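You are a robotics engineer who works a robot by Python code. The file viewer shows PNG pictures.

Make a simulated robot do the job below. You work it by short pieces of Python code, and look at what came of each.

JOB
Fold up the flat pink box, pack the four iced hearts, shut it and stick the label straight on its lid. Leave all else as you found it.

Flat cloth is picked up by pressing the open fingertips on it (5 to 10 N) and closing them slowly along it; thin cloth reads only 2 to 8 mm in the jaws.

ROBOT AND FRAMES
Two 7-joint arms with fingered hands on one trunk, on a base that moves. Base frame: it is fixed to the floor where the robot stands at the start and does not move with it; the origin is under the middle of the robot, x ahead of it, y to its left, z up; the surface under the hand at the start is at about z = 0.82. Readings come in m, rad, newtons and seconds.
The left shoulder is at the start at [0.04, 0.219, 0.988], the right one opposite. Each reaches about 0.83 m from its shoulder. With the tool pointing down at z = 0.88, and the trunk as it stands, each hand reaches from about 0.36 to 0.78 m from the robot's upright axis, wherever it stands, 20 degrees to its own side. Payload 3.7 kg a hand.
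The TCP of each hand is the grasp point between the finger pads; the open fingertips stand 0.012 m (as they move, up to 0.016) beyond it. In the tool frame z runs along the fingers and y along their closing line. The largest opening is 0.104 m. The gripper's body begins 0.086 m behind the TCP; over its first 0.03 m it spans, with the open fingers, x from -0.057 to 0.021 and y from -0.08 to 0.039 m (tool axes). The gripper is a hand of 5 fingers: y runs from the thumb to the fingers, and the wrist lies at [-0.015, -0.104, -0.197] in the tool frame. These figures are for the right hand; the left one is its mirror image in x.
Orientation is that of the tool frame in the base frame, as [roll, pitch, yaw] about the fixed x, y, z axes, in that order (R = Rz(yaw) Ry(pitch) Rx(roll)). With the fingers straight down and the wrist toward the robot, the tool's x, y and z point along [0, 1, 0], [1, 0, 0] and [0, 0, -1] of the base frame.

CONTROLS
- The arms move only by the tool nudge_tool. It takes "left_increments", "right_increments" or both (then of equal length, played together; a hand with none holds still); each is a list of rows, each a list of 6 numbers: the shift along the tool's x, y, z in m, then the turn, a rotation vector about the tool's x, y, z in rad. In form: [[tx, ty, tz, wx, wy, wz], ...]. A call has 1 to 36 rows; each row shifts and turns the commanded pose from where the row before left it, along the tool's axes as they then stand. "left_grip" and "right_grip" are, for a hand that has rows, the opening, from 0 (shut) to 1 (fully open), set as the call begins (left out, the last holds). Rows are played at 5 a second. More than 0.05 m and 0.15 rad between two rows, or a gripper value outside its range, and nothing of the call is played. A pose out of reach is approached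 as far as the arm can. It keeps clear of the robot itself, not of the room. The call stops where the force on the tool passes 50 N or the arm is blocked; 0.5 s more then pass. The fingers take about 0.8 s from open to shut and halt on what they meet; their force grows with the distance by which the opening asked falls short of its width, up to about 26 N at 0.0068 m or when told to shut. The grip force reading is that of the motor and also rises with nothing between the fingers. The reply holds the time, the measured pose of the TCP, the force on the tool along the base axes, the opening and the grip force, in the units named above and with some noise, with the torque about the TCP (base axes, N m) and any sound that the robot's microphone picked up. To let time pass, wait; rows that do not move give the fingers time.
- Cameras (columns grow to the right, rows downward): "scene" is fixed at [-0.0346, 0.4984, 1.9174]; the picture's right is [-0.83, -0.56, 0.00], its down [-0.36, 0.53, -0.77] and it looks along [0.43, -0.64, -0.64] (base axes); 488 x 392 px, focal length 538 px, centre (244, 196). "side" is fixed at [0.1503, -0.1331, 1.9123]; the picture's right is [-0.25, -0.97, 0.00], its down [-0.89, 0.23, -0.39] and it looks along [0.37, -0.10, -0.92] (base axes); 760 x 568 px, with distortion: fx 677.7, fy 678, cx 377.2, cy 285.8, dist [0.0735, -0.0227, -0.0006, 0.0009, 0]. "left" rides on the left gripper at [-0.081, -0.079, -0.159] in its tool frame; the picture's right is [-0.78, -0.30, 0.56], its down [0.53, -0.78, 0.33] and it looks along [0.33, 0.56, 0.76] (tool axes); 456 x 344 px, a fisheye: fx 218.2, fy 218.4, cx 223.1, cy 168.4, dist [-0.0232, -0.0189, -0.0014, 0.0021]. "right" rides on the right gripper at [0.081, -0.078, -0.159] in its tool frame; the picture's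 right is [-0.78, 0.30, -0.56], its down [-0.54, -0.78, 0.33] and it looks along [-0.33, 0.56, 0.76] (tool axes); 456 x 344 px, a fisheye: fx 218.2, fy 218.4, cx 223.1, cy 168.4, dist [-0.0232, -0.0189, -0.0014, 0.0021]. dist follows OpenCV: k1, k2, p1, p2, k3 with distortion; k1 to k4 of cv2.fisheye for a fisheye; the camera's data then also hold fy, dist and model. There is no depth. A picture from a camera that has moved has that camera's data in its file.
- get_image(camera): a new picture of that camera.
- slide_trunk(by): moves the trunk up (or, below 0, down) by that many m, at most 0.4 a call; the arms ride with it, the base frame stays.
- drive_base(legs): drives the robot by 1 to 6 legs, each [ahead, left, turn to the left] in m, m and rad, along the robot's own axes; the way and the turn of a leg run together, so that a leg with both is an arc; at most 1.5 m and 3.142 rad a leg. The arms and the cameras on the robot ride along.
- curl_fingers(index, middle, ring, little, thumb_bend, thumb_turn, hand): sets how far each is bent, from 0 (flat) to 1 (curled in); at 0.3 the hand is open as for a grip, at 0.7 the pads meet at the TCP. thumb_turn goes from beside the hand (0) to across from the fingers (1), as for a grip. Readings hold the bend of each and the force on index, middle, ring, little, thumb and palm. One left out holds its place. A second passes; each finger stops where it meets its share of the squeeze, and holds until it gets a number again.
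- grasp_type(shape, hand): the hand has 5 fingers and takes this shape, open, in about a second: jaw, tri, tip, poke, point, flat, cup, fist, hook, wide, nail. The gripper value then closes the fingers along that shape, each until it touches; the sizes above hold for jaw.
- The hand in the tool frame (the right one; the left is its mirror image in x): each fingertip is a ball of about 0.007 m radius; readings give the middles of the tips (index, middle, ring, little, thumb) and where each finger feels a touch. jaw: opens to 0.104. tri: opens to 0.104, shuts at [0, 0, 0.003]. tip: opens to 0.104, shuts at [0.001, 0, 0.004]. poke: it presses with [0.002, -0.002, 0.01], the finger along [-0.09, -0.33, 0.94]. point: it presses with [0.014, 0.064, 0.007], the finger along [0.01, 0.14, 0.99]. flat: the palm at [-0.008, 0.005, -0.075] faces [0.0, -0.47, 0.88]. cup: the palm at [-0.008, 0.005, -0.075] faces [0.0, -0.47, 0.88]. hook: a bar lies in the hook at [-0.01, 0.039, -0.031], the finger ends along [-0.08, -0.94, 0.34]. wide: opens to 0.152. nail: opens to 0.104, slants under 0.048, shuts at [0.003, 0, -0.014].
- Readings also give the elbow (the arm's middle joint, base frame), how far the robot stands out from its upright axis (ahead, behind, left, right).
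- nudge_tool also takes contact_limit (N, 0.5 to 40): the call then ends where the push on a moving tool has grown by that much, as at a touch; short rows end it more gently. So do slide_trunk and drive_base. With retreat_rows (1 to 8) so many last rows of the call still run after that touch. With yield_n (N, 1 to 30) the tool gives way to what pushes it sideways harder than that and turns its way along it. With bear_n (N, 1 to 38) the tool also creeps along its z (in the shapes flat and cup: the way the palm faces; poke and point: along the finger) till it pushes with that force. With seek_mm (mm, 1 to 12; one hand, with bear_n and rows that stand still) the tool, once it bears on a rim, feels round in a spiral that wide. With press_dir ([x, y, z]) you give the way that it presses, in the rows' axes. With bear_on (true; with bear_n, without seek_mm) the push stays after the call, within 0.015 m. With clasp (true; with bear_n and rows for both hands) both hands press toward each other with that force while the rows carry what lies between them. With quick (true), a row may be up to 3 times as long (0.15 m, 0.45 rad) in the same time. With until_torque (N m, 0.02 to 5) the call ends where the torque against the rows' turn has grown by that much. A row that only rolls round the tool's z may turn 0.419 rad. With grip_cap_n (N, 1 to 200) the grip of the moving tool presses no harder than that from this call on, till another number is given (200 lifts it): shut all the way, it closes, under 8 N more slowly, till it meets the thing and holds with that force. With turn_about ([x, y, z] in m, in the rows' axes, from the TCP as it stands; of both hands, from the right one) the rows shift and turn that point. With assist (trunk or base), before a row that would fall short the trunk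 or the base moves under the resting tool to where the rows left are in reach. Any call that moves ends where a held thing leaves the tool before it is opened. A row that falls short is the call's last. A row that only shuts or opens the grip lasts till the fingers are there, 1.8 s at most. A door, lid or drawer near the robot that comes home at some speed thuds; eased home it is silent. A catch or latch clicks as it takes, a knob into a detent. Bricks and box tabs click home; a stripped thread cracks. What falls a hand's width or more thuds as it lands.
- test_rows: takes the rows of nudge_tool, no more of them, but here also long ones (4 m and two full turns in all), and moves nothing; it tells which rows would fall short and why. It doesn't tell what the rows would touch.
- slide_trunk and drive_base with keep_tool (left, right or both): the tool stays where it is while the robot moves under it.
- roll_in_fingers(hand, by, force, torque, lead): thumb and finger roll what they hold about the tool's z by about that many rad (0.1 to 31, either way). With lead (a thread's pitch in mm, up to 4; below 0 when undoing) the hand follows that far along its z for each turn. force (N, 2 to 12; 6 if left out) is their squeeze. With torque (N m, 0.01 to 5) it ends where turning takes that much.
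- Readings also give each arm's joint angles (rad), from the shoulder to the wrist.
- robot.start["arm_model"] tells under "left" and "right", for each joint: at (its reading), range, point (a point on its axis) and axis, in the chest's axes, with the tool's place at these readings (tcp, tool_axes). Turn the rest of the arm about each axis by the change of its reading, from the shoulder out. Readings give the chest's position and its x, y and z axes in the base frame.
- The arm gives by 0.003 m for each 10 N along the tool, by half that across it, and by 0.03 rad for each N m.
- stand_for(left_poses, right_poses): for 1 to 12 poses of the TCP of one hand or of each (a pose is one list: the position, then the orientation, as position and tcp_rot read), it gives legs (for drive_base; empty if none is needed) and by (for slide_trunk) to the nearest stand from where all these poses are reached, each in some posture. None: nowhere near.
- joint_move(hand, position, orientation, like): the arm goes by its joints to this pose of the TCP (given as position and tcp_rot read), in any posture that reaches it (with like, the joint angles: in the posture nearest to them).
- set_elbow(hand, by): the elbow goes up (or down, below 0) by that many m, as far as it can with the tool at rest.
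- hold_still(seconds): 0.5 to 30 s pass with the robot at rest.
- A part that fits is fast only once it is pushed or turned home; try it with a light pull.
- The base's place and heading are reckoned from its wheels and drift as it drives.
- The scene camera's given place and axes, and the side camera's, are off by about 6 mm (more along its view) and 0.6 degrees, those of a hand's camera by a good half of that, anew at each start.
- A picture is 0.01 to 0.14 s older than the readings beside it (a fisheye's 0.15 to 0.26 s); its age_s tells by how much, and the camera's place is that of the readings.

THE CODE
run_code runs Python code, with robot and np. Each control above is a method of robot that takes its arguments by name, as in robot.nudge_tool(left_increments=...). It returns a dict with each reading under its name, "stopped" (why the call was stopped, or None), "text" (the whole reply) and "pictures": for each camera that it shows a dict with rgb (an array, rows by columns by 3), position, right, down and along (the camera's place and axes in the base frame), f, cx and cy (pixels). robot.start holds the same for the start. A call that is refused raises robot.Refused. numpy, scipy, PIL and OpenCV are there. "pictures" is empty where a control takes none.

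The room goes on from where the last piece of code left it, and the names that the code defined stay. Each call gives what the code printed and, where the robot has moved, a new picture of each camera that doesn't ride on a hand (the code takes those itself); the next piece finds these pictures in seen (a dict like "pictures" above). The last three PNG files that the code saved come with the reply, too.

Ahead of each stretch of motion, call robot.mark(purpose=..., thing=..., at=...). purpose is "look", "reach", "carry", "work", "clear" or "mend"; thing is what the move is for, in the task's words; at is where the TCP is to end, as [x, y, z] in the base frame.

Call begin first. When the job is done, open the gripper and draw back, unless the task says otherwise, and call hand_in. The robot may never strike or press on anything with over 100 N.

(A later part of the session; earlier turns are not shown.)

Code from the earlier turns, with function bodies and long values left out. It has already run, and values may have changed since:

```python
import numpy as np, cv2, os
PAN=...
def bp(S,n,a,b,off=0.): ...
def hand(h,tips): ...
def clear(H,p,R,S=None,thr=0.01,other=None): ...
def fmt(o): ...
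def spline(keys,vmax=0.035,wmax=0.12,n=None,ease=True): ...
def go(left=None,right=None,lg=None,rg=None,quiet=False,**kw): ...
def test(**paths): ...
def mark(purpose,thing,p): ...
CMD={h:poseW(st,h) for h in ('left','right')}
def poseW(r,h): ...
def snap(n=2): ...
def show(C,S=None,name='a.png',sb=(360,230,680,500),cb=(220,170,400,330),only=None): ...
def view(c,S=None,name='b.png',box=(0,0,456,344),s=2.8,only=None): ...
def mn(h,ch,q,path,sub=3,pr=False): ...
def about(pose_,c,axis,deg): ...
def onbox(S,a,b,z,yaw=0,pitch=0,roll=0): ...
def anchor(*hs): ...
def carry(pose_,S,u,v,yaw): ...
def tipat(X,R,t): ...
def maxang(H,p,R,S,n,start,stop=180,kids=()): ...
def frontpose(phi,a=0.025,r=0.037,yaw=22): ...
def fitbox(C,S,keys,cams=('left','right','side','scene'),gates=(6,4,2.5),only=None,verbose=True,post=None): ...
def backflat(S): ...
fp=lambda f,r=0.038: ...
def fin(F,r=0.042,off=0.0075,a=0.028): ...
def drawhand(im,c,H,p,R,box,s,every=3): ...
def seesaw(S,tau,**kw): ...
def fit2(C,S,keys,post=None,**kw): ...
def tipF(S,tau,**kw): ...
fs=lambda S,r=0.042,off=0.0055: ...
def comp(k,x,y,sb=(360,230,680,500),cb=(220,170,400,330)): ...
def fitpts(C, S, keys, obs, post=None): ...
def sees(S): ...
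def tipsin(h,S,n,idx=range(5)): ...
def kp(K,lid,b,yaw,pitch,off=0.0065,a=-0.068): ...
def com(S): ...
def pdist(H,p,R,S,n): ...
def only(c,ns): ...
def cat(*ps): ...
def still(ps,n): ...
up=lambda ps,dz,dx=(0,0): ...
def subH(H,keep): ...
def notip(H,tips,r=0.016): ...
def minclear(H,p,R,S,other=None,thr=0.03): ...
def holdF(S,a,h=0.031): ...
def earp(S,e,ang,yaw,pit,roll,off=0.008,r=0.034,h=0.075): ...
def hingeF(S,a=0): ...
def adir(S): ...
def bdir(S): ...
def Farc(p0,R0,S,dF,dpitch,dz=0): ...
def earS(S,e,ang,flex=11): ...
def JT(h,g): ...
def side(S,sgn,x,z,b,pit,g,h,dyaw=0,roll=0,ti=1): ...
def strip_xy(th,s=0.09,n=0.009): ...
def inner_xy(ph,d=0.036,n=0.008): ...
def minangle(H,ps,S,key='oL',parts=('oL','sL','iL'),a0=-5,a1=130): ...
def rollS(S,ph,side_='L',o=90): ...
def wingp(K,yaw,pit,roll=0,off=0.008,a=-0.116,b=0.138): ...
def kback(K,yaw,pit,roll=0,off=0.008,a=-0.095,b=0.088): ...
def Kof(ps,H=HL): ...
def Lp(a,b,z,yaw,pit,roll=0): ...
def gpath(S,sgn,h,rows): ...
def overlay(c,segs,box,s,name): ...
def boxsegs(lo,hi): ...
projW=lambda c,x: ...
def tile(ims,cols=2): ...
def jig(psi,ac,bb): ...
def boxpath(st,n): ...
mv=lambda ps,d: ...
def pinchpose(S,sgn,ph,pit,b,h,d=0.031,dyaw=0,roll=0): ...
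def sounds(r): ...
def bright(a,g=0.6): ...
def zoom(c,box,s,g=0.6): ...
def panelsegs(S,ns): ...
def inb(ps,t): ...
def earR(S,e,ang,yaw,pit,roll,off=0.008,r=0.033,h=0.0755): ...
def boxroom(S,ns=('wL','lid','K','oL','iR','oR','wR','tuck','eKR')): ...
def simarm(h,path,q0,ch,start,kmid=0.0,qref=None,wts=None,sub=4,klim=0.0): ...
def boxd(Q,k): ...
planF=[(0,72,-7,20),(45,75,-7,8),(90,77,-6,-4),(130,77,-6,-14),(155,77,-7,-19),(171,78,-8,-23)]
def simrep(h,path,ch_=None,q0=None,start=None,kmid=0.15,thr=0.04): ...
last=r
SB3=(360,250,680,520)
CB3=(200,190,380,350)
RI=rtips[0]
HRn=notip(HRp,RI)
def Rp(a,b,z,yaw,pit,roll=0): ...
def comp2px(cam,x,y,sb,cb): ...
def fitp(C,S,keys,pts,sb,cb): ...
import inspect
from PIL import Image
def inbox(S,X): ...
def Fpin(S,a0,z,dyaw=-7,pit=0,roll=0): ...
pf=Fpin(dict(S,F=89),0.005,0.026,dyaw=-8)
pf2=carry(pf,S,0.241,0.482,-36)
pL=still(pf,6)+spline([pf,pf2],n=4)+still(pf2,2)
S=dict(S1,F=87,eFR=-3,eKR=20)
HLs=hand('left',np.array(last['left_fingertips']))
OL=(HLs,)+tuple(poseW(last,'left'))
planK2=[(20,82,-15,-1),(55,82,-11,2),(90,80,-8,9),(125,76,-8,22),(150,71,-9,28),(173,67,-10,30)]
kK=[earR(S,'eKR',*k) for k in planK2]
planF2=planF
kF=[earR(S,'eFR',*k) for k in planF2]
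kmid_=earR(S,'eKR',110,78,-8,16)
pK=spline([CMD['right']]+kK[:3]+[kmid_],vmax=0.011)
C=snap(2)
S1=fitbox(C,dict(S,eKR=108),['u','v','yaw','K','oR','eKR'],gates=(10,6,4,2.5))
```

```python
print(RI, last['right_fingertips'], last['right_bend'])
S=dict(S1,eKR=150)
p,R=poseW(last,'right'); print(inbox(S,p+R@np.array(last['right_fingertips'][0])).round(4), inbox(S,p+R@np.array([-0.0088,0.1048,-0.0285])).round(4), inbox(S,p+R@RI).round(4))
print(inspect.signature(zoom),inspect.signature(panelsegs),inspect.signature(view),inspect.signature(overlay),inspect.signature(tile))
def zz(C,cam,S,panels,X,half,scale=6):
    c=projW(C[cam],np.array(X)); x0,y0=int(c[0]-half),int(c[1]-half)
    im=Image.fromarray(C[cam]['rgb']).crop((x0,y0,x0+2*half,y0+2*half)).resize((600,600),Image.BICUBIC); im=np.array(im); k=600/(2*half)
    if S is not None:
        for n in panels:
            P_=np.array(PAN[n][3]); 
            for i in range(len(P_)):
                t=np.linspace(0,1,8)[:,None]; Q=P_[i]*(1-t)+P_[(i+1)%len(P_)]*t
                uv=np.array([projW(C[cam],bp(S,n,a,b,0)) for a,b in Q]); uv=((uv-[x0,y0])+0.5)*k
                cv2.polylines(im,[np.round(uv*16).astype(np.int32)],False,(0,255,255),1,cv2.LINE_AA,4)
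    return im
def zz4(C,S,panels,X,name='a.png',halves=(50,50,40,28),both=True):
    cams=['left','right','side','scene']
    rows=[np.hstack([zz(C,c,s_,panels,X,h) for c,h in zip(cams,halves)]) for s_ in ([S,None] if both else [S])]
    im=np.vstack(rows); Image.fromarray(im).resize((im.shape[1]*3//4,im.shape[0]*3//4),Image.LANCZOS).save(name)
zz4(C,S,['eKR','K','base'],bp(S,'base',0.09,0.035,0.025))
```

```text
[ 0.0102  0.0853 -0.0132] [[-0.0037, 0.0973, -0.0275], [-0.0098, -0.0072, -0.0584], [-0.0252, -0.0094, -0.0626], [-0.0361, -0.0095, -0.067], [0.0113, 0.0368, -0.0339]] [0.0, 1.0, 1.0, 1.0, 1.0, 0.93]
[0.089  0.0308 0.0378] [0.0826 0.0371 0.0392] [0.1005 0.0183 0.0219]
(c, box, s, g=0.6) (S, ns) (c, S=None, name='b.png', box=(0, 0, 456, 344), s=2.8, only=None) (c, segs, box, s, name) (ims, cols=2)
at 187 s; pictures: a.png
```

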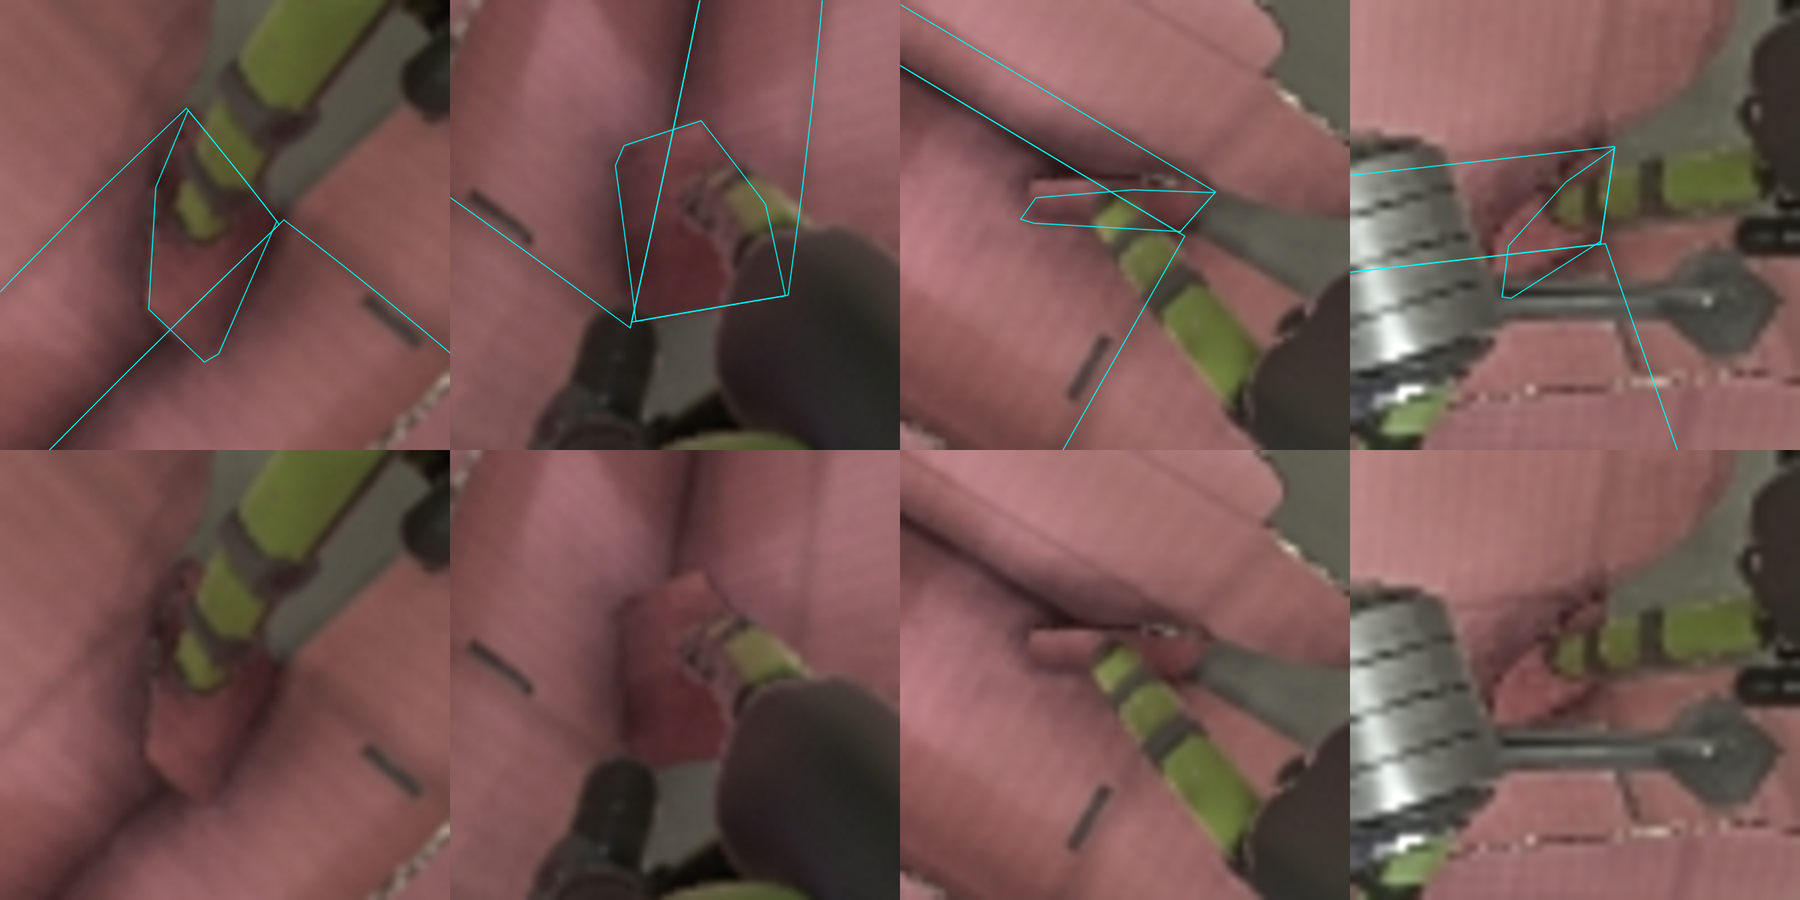

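```python
rtips=np.array(last['right_fingertips']); RI=rtips[0].copy()
HRp=hand('right',rtips)
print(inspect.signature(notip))
try: HRn=notip(HRp)
except Exception as e: print(e)
S=dict(S,eKR=155)
print('now',fmt(clear(HRp,*poseW(last,'right'),S,0.014,OL)))
def chk(e,plan,**kw):
    out=[]
    for k in plan:
        q=earR(S,e,*k,**kw); out.append(q)
        S_=dict(S,eKR=90); S_[e]=k[0]
        print(k, inbox(S,q[0]+q[1]@RI).round(4), fmt(clear(HRp,q[0],q[1],S_,0.014,OL)))
    return out
kK=chk('eKR',[(173,74,-8,20)],r=0.030,h=0.083)
kK=chk('eKR',[(173,72,-6,22)],r=0.030,h=0.083)
kF=chk('eFR',[(0,72,-7,20),(45,75,-7,8),(90,77,-6,-4),(130,77,-6,-14),(155,77,-7,-19),(171,78,-8,-23)],h=0.078)
kF=chk('eFR',[(0,72,-14,20),(45,75,-14,8),(90,77,-13,-4),(130,77,-13,-14),(155,77,-13,-19),(171,78,-14,-23)],h=0.078)
```

```text
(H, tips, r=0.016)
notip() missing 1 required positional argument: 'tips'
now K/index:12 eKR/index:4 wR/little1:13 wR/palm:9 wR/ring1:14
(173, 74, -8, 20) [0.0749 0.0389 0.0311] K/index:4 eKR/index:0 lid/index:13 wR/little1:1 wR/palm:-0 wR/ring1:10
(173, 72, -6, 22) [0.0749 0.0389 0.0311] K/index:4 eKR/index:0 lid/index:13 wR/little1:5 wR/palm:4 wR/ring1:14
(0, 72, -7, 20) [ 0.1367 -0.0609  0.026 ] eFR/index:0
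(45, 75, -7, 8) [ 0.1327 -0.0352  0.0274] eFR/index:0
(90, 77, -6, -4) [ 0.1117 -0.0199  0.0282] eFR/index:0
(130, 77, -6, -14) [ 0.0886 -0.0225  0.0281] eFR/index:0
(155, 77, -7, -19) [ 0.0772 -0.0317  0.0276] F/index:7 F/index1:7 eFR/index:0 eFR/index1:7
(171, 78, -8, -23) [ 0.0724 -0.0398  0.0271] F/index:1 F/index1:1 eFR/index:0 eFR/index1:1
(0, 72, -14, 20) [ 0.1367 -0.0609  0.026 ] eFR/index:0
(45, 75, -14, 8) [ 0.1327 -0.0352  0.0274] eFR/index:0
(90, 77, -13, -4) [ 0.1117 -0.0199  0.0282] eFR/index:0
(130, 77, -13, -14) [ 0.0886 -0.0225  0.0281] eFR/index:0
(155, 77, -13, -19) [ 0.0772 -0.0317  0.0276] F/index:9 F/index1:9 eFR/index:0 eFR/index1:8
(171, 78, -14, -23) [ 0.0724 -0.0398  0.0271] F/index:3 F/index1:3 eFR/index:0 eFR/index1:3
at 187 s; pictures: none, as the robot has not moved
```

```python
BX=dict(S)
kend=earR(S,'eKR',173,72,-6,22,r=0.030,h=0.083)
planF3=[(0,72,-12,16),(45,75,-12,7),(90,77,-12,-4),(130,77,-12,-14),(155,77,-12,-19),(172,78,-12,-23)]
kF=[earR(S,'eFR',*k,h=0.078) for k in planF3]
pa=spline([CMD['right'],kend],n=4)
ret=[kend,Rp(0.092,0.023,0.031,74,-7,20),Rp(0.125,0.005,0.032,74,-9,18),Rp(0.162,-0.030,0.034,73,-11,17),Rp(0.163,-0.060,0.032,72,-12,16),Rp(0.143,-0.066,0.027,72,-12,16)]
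pb=spline(ret+[kF[0]+(0.008,),kF[1]+(0.009,),kF[2]+(0.010,)],vmax=0.018)
print(len(pa),len(pb))
for i,q in enumerate(pa+pb): print(i,inbox(S,q[0]+q[1]@RI).round(3),fmt(clear(HRp,q[0],q[1],dict(S,eKR=92 if i>6 else 173,eFR=-3),0.008,OL)))
o=simrep('right',pa+pb+kF[3:]); test(right=pa+pb)
```

```text
4 18
0 [0.086 0.033 0.037] eKR/index:8 wR/palm:7
1 [0.082 0.035 0.034] K/index:7 eKR/index:5 wR/little1:7 wR/palm:5
2 [0.077 0.038 0.032] K/index:5 eKR/index:2 wR/little1:6 wR/palm:4
3 [0.075 0.039 0.031] K/index:4 eKR/index:0 wR/little1:5 wR/palm:4
4 [0.081 0.032 0.031] eKR/index:8
5 [0.095 0.021 0.031] 
6 [0.11  0.014 0.031] 
7 [0.124 0.005 0.032] 
8 [ 0.138 -0.005  0.033] 
9 [ 0.15  -0.017  0.034] 
10 [ 0.161 -0.029  0.034] 
11 [ 0.167 -0.046  0.033] 
12 [ 0.163 -0.06   0.032] eFR/index:5
13 [ 0.145 -0.066  0.028] eFR/index:3
14 [ 0.138 -0.063  0.026] eFR/index:0
15 [ 0.135 -0.056  0.026] eFR/index:-6
16 [ 0.135 -0.048  0.027] eFR/index:-7
17 [ 0.135 -0.04   0.027] eFR/index:-1
18 [ 0.131 -0.033  0.027] eFR/index:5
19 [ 0.125 -0.028  0.028] 
20 [ 0.117 -0.022  0.028] 
21 [ 0.112 -0.02   0.028] 
right margin 0.27@24 links: wallR:25@12 | end elbow [0.449 0.079 0.97 ] q [ 0.76  0.66 -0.57  1.44  1.47 -1.74 -0.56]
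test: every row is in reach
right fingertips at the last pose, as now bent (base frame): [[0.317, -0.414, 0.849], [0.239, -0.471, 0.899], [0.246, -0.484, 0.904], [0.252, -0.494, 0.907], [0.261, -0.432, 0.868]]
at 187 s; pictures: scene, side
```

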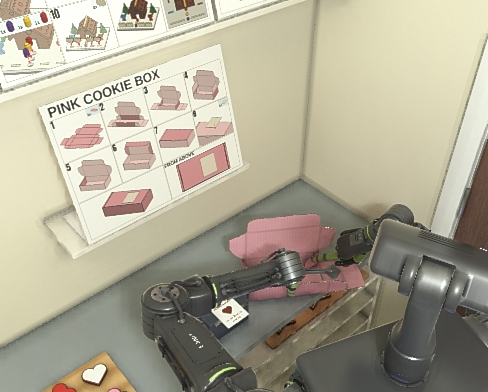

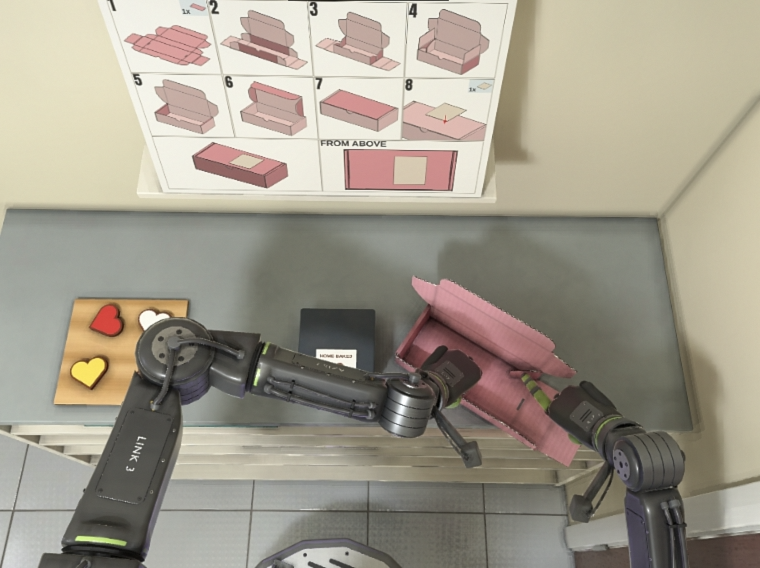

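```python
mark('work','flat pink box',kend[0])
r=go(right=pa)
C=snap(2)
zz4(C,dict(S,eKR=172),['eKR','K','base'],bp(S,'base',0.085,0.04,0.025))
print(last['right_fingertips'][0])
```

```text
t=188.0 stopped=None
  left p [0.2147 0.4408 0.8455] ypr [-44.1   0.4   0.2] dcmd [-0.1 -0.1  1.8] F [0.3 0.9 8.1] w 0.0001 ff [18.6, 3.1, 3.7, 0.0, 24.1, 0.1] elb [-0.163  0.416  1.09 ] m0.66 sw90
  right p [0.3875 0.4033 0.8335] ypr [39.7 -5.8 21.9] dcmd [-1.6 -0.3 -0.9] F [ 1.  -0.9  0.4] w 0.0492 ff [0.3, 0.1, 0.0, 0.0, 0.0, 0.0] elb [0.434 0.033 0.927] m0.65 sw45
  > left_touch: [[-0.006, 0.0014, 0.0047], [0.0093, -0.0027, 0.0026], [0.0262, -0.0055, 0.0001], -, [0.0011, -0.0026, 0.0019]] | right_touch: [[-0.0095, 0.1068, -0.0332], -, -, -, -] | right joints allow a turn about the tool's z of: [2.094, -3.142] | stops so far: 1
[-0.0035, 0.0997, -0.0329]
at 188 s; pictures: scene, side, a.png
```

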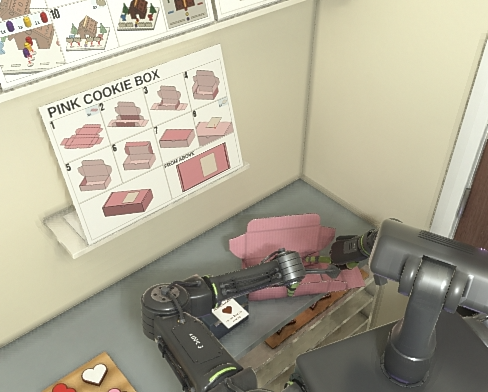

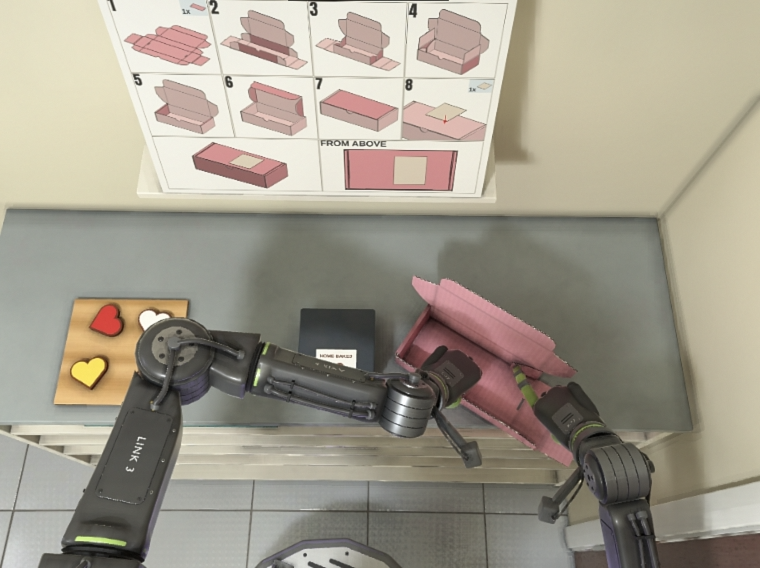

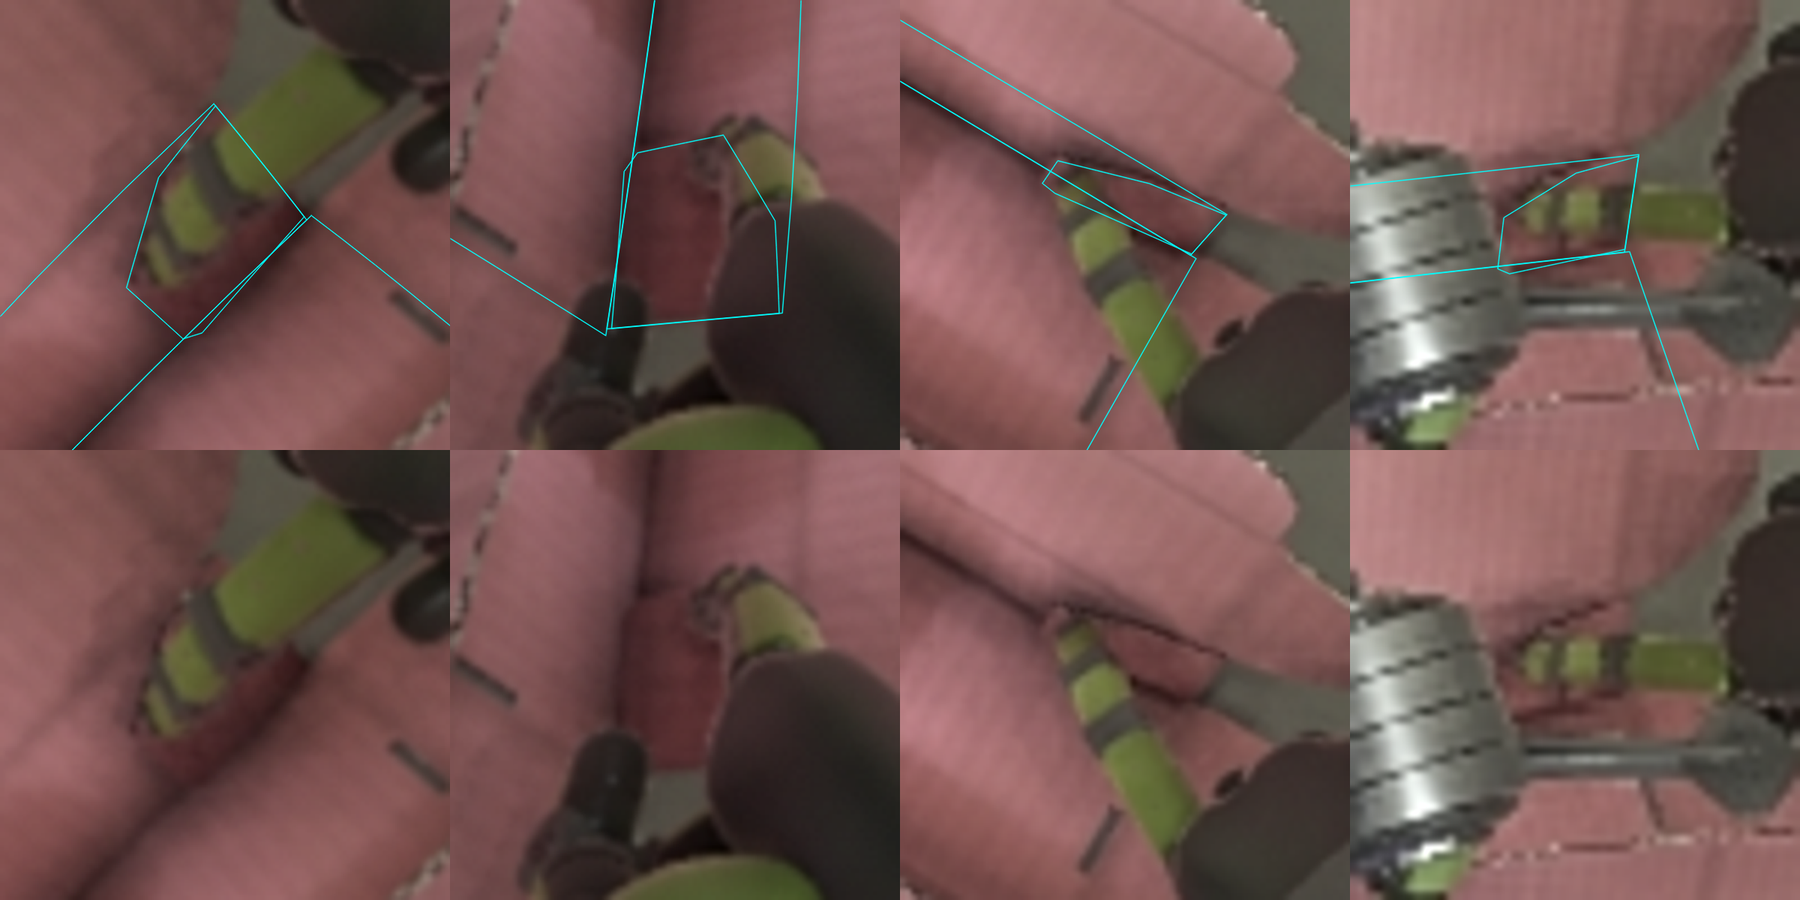

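```python
RIl=np.array(last['right_fingertips'][0]); RI=RIl
HRl=hand('right',np.array(last['right_fingertips']))
ret=[CMD['right'],Rp(0.090,0.023,0.036,74,-7,20),Rp(0.125,0.003,0.040,74,-8,19)]
RI=np.array([0.0102,0.0853,-0.0132]); rtips=np.array(last['right_fingertips']); rtips[0]=RI; HRp=hand('right',rtips)
wp=Rp(0.172,-0.066,0.028,72,-7,18)
pb=spline(ret+[wp],vmax=0.02)
for i,q in enumerate(pb): print(i,inbox(S,q[0]+q[1]@RIl).round(3),fmt(clear(HRl,q[0],q[1],dict(S,eKR=92 if i>1 else 173,eFR=-3),0.008,OL)))
o=simrep('right',pb)
mark('reach','flat pink box',wp[0])
r=go(right=pb)
last=robot.curl_fingers(hand='right',index=0.1); print(last['right_fingertips'],last['right_bend'])
C=snap(2)
S1=fitbox(C,dict(S,eKR=93),['u','v','yaw','K','oR','eKR','eFR'],gates=(6,4,2.5))
show(C,S1,'a.png',SB3,CB3)
```

```text
0 [0.079 0.031 0.036] 
1 [0.095 0.021 0.036] 
2 [0.112 0.013 0.038] eKR/index:2
3 [0.126 0.002 0.04 ] 
4 [ 0.136 -0.013  0.043] 
5 [ 0.145 -0.029  0.045] 
6 [ 0.154 -0.045  0.048] 
7 [ 0.158 -0.054  0.049] 
right margin 0.35@7 links: wallR:23@7 | end elbow [ 0.514 -0.094  1.073] q [ 0.41  1.34 -0.63  2.16  1.15 -0.93 -0.36]
t=190.2 stopped=None
  left p [0.2148 0.4406 0.8454] ypr [-44.1   0.4   0.2] dcmd [-0.  -0.3  1.7] F [0.6 0.7 7.4] w 0.0001 ff [19.2, 2.6, 4.0, 0.0, 24.5, 0.0] elb [-0.163  0.416  1.09 ] m0.66 sw90
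  right p [0.4112 0.2771 0.8484] ypr [39.7 -7.1 18.2] dcmd [-1.2 -1.1 -0.8] F [-0.2  0.   0.3] w 0.051 ff [0.0, 0.1, 0.1, 0.0, 0.0, 0.0] elb [ 0.468 -0.086  0.963] m0.34 sw59
  > left_touch: [[-0.0057, 0.0007, 0.0049], [0.0095, -0.002, 0.0018], [0.0263, -0.0065, -0.0004], -, [0.0017, -0.0024, 0.0022]] | right joints allow a turn about the tool's z of: [2.618, -3.665] | stops so far: 1
[[0.0099, 0.0907, -0.0179], [-0.0098, -0.0072, -0.0584], [-0.0252, -0.0094, -0.0626], [-0.0361, -0.0095, -0.067], [0.0113, 0.0368, -0.0339]] [0.05, 1.0, 1.0, 1.0, 1.0, 0.93]
{'u': 0.2398, 'v': 0.4856, 'yaw': -32.2, 'F': 87.0, 'K': 91.5, 'lid': 0.0, 'eKL': 90.0, 'eKR': 90.7, 'eFL': 90.0, 'oL': 90.0, 'sL': 90.0, 'iL': 90.0, 'eFR': -7.4, 'z': 0.8206, 'tilt': 0.0, 'bank': 0.0, 'wR': 0.0, 'oR': -0.1, 'wL': 0.0} med 0.32 {'left': (362, 752), 'right': (298, 322), 'side': (503, 3098), 'scene': (311, 1534)}
at 191 s; pictures: scene, side, a.png
```

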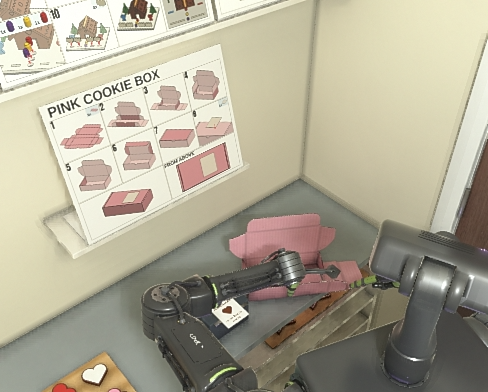

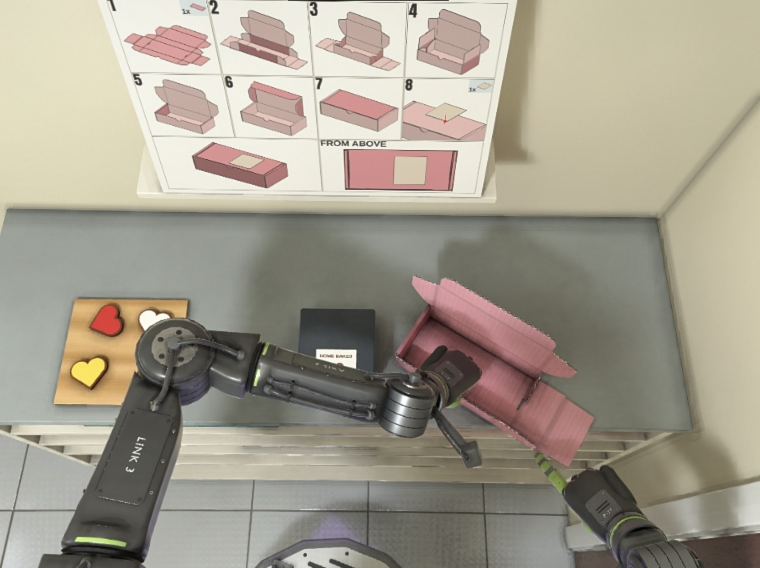

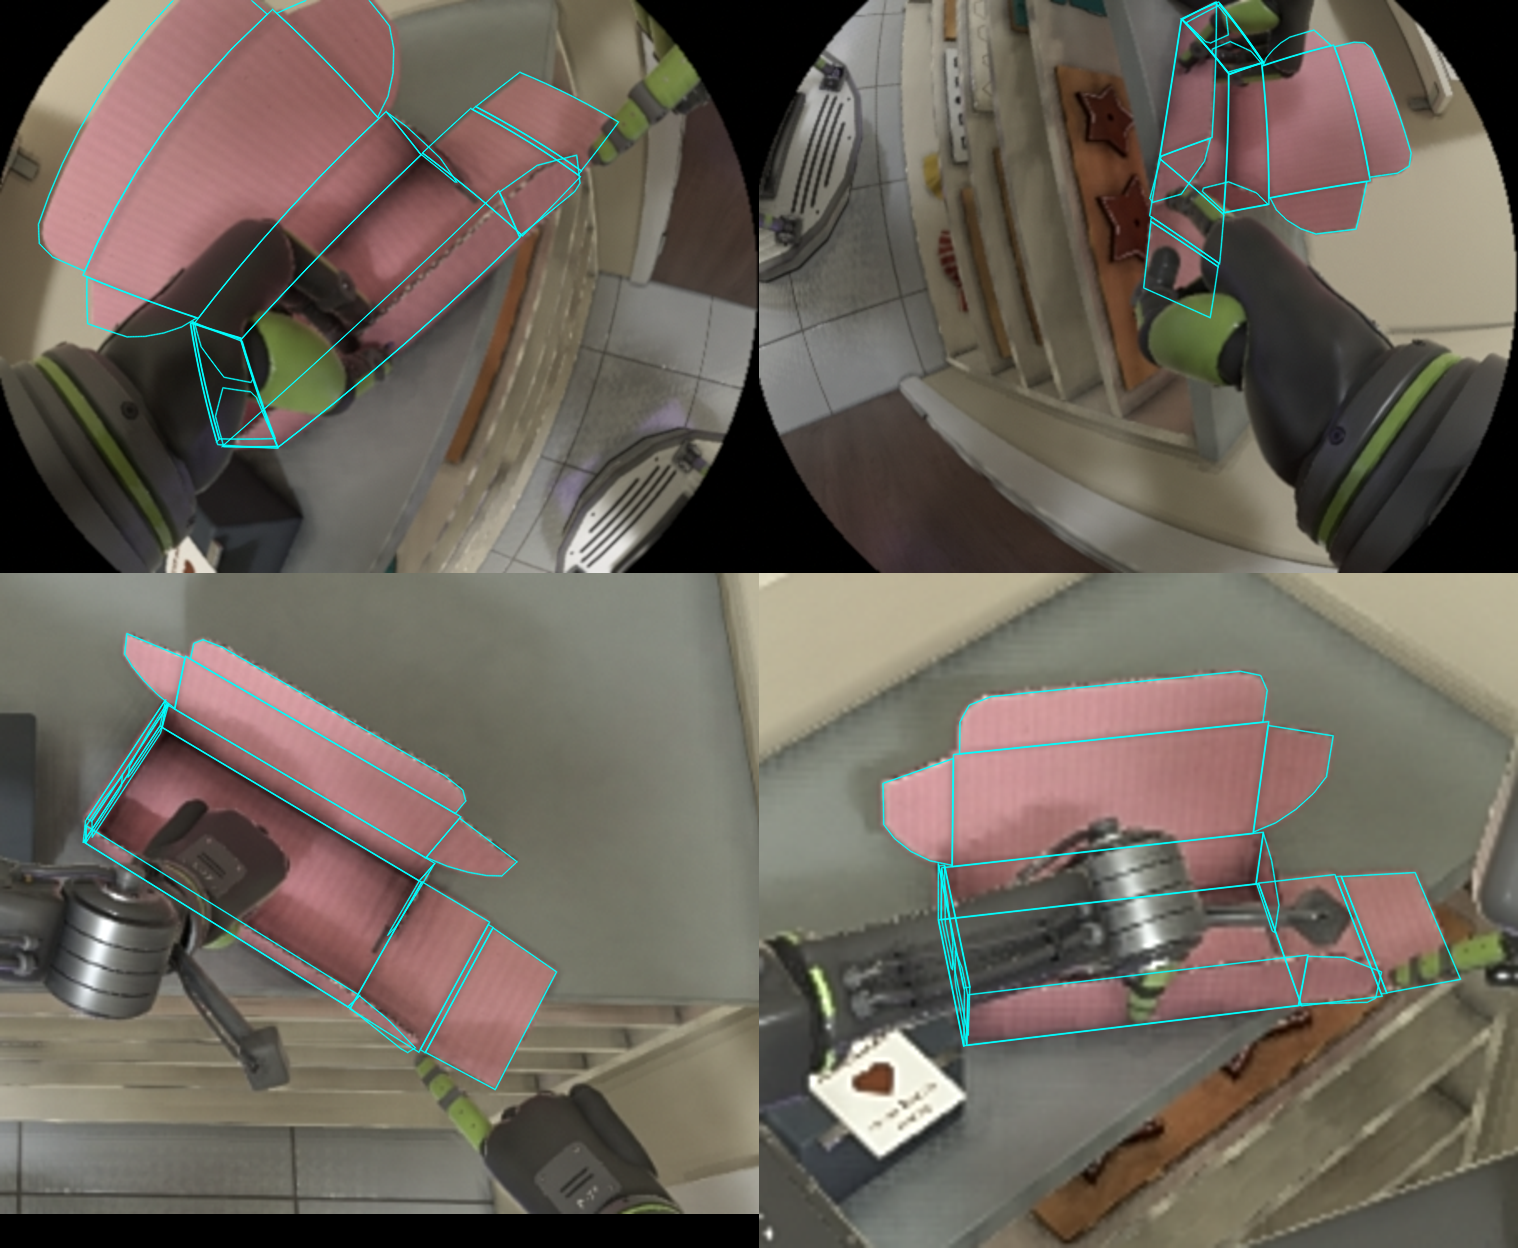

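```python
S=dict(S1,F=89.5,eFR=-2); BX=dict(S)
kF=[earR(S,'eFR',*k,h=0.077) for k in planF]
kmid_=earR(S,'eFR',100,77,-6,-7,h=0.077)
pb=spline([CMD['right'],Rp(0.146,-0.066,0.026,72,-7,19)+(0.012,),kF[0]+(0.007,),kF[1]+(0.008,),kmid_+(0.010,)],vmax=0.014)
for i,q in enumerate(pb): print(i,inbox(S,q[0]+q[1]@RI).round(3),fmt(clear(HRp,q[0],q[1],S,0.008,OL)))
o=simrep('right',pb+kF[3:])
mark('work','flat pink box',kmid_[0])
r=go(right=pb)
print(last['right_fingertips'][0])
C=snap(2)
S1=fitbox(C,dict(S,eFR=100),['u','v','yaw','K','oR','eKR','eFR'],gates=(6,4,2.5))
show(C,S1,'a.png',SB3,CB3)
```

```text
0 [ 0.164 -0.067  0.027] 
1 [ 0.152 -0.067  0.026] eFR/index:6
2 [ 0.144 -0.065  0.026] eFR/index:4
3 [ 0.138 -0.061  0.026] eFR/index:1
4 [ 0.135 -0.055  0.025] eFR/index:-5
5 [ 0.135 -0.049  0.025] eFR/index:-8
6 [ 0.135 -0.042  0.025] eFR/index:-2
7 [ 0.133 -0.035  0.026] eFR/index:5
8 [ 0.128 -0.029  0.026] 
9 [ 0.121 -0.024  0.026] 
10 [ 0.111 -0.02   0.026] 
11 [ 0.106 -0.018  0.026] 
right margin 0.27@14 links: wallR:30@3 | end elbow [0.437 0.092 0.964] q [ 0.77  0.59 -0.51  1.34  1.44 -1.73 -0.62]
t=194.3 stopped=None
  left p [0.2144 0.441  0.8454] ypr [-44.    0.4  -0. ] dcmd [-0.5  0.1  1.7] F [-0.   0.9  7.1] w 0.0001 ff [21.3, 2.4, 3.4, 0.0, 24.8, 0.1] elb [-0.163  0.416  1.09 ] m0.66 sw90
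  right p [0.3862 0.3579 0.8423] ypr [44.8 -6.1 -6.8] dcmd [-1.2 -1.8  1.3] F [ 0.8  0.7 -0.9] w 0.0421 ff [0.5, 0.0, 0.1, 0.0, 0.1, 0.0] elb [0.448 0.054 0.951] m0.39 sw45
  > left_touch: [[-0.0088, 0.0015, 0.0042], [0.0098, -0.0021, 0.0035], [0.0264, -0.0068, -0.0003], -, [0.0012, -0.0033, 0.0019]] | right_touch: [[0.0181, 0.0995, -0.0205], -, -, -, -] | right joints allow a turn about the tool's z of: [1.745, -2.269] | stops so far: 1
[0.0121, 0.0917, -0.0201]
{'u': 0.2406, 'v': 0.4855, 'yaw': -32.2, 'F': 89.5, 'K': 91.6, 'lid': 0.0, 'eKL': 90.0, 'eKR': 91.0, 'eFL': 90.0, 'oL': 90.0, 'sL': 90.0, 'iL': 90.0, 'eFR': 112.1, 'z': 0.8206, 'tilt': 0.0, 'bank': 0.0, 'wR': 0.0, 'oR': -0.7, 'wL': 0.0} med 0.36 {'left': (295, 707), 'right': (455, 575), 'side': (405, 3035), 'scene': (313, 1547)}
at 195 s; pictures: scene, side, a.png
```

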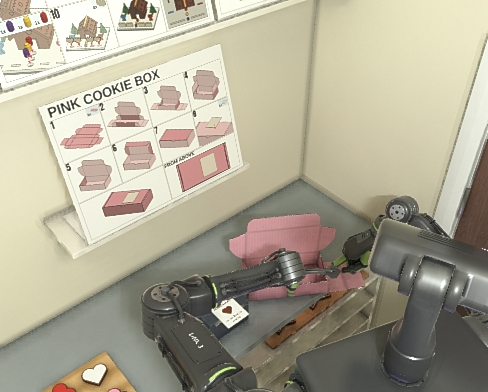

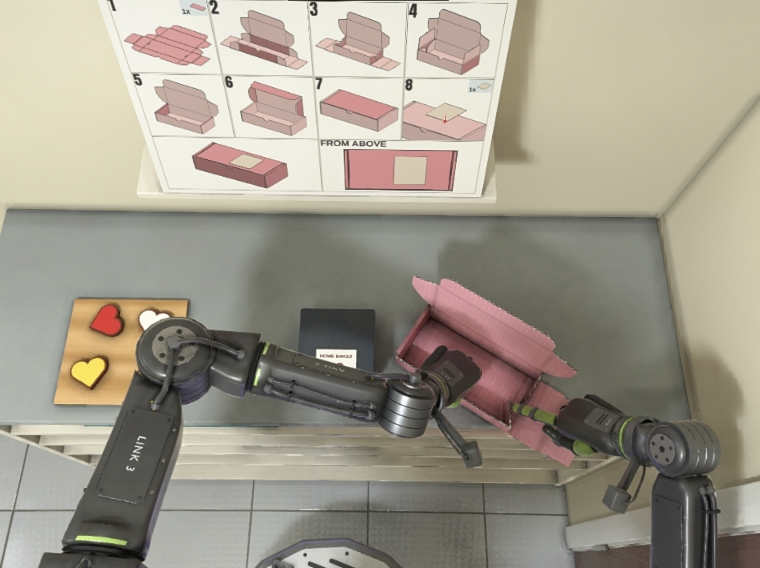

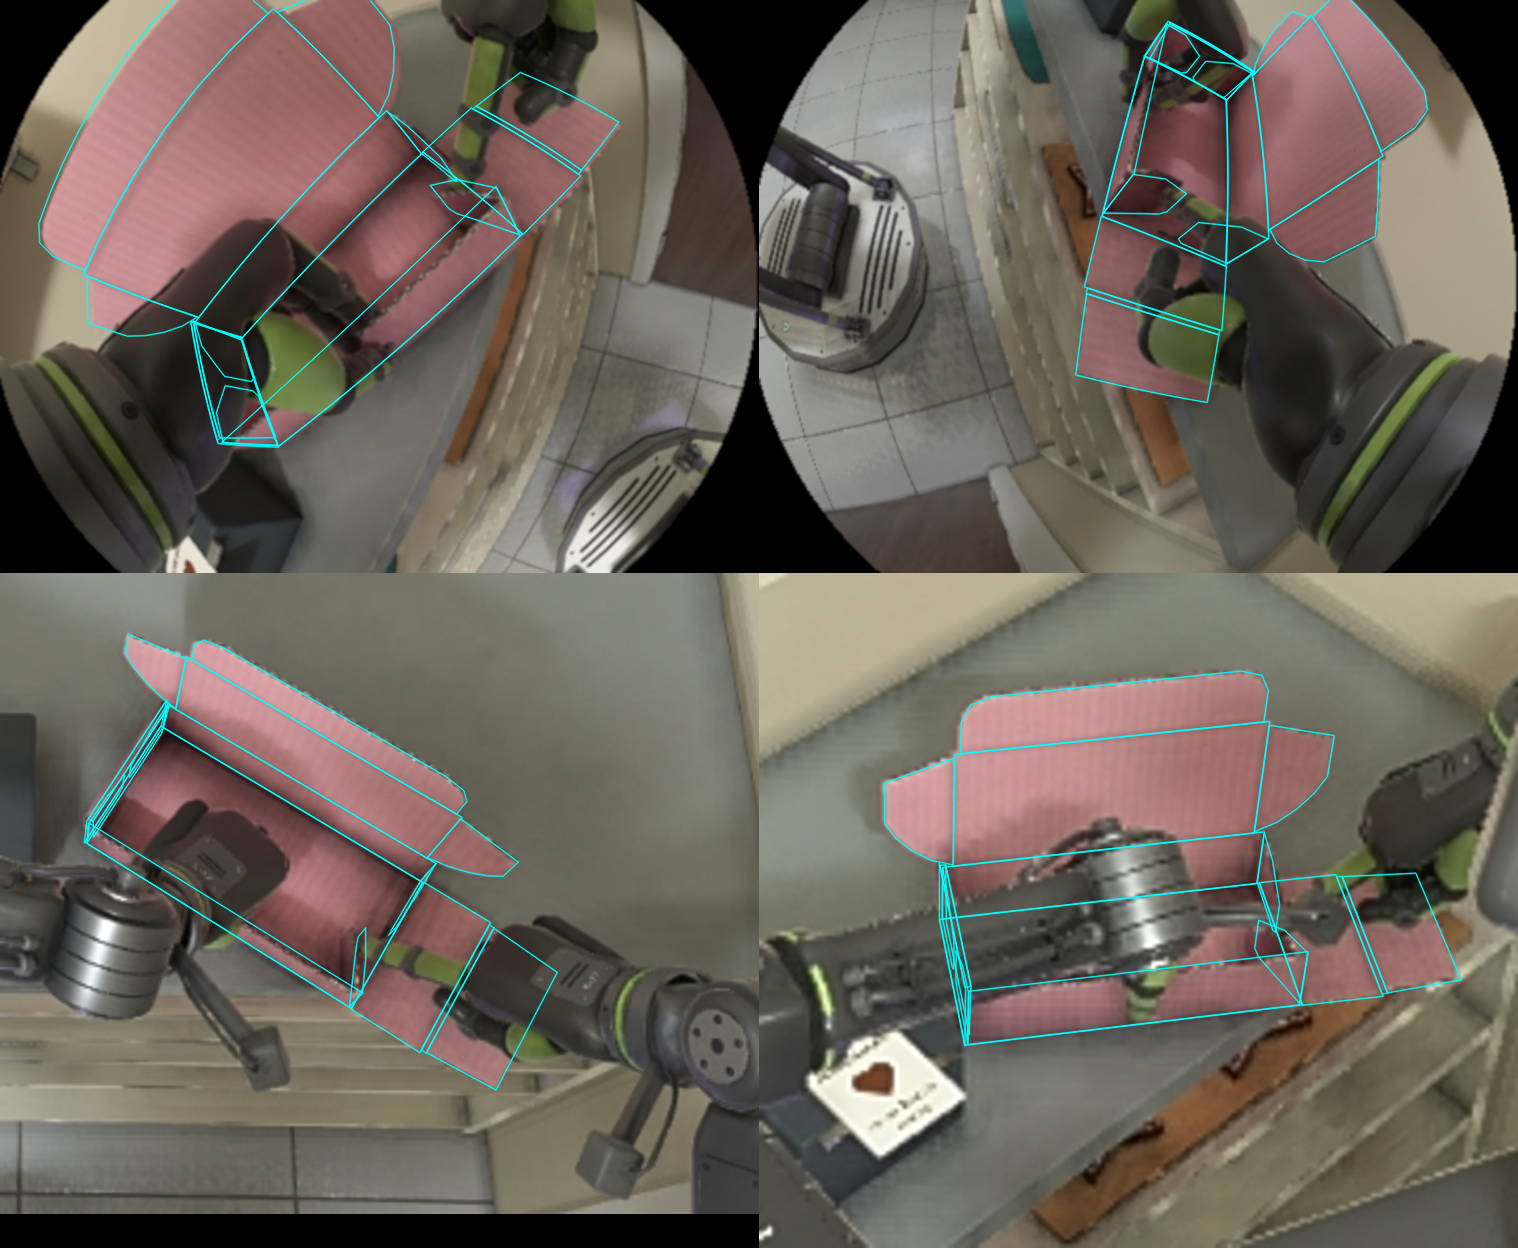

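```python
S=dict(S1,F=88.5); BX=dict(S)
rtips=np.array(last['right_fingertips']); RI=rtips[0].copy(); HRp=hand('right',rtips)
kF=chk('eFR',[(140,77,-8,-15),(158,77,-9,-20),(173,78,-10,-23)],h=0.078)
pa=spline([CMD['right']]+kF,vmax=0.009)
o=simrep('right',pa)
mark('work','flat pink box',kF[-1][0])
r=go(right=pa)
print(last['right_fingertips'][0])
C=snap(2)
zz4(C,dict(S,eFR=172),['eFR','F','base'],bp(S,'base',0.085,-0.04,0.025))
```

```text
(140, 77, -8, -15) [ 0.0836 -0.0249  0.0272] eFR/index:0
(158, 77, -9, -20) [ 0.0761 -0.0324  0.027 ] F/index:12 eFR/index:0 eFR/index1:13
(173, 78, -10, -23) [ 0.0719 -0.0402  0.0268] F/index:4 F/index1:8 eFR/index:0 eFR/index1:8
right margin 0.25@4 links:  | end elbow [0.438 0.092 0.965] q [ 0.77  0.6  -0.51  1.34  1.42 -1.76 -0.62]
t=196.2 stopped=None
  left p [0.2144 0.4408 0.8455] ypr [-43.9   0.3   0.2] dcmd [-0.4 -0.1  1.8] F [-1.3  0.9  7. ] w 0.0001 ff [21.4, 2.1, 3.0, 0.1, 25.5, 0.0] elb [-0.16   0.417  1.09 ] m0.66 sw90
  right p [0.3527 0.3532 0.8374] ypr [ 45.8  -9.9 -23.3] dcmd [-1.3 -1.5 -1.7] F [ 0.4  0.3 -0.9] w 0.0457 ff [1.0, 0.1, 0.1, 0.0, 0.1, 0.0] elb [0.432 0.094 0.957] m0.23 sw44
  > left_touch: [[-0.0085, 0.0003, 0.0046], [0.0098, -0.0026, 0.0035], [0.0255, -0.0063, -0.0002], -, [0.0012, -0.0027, 0.002]] | right_touch: [[0.0225, 0.097, -0.0219], -, -, -, -] | right joints allow a turn about the tool's z of: [3.491, -0.873] | stops so far: 1
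[0.0171, 0.0966, -0.0253]
at 196 s; pictures: scene, side, a.png
```

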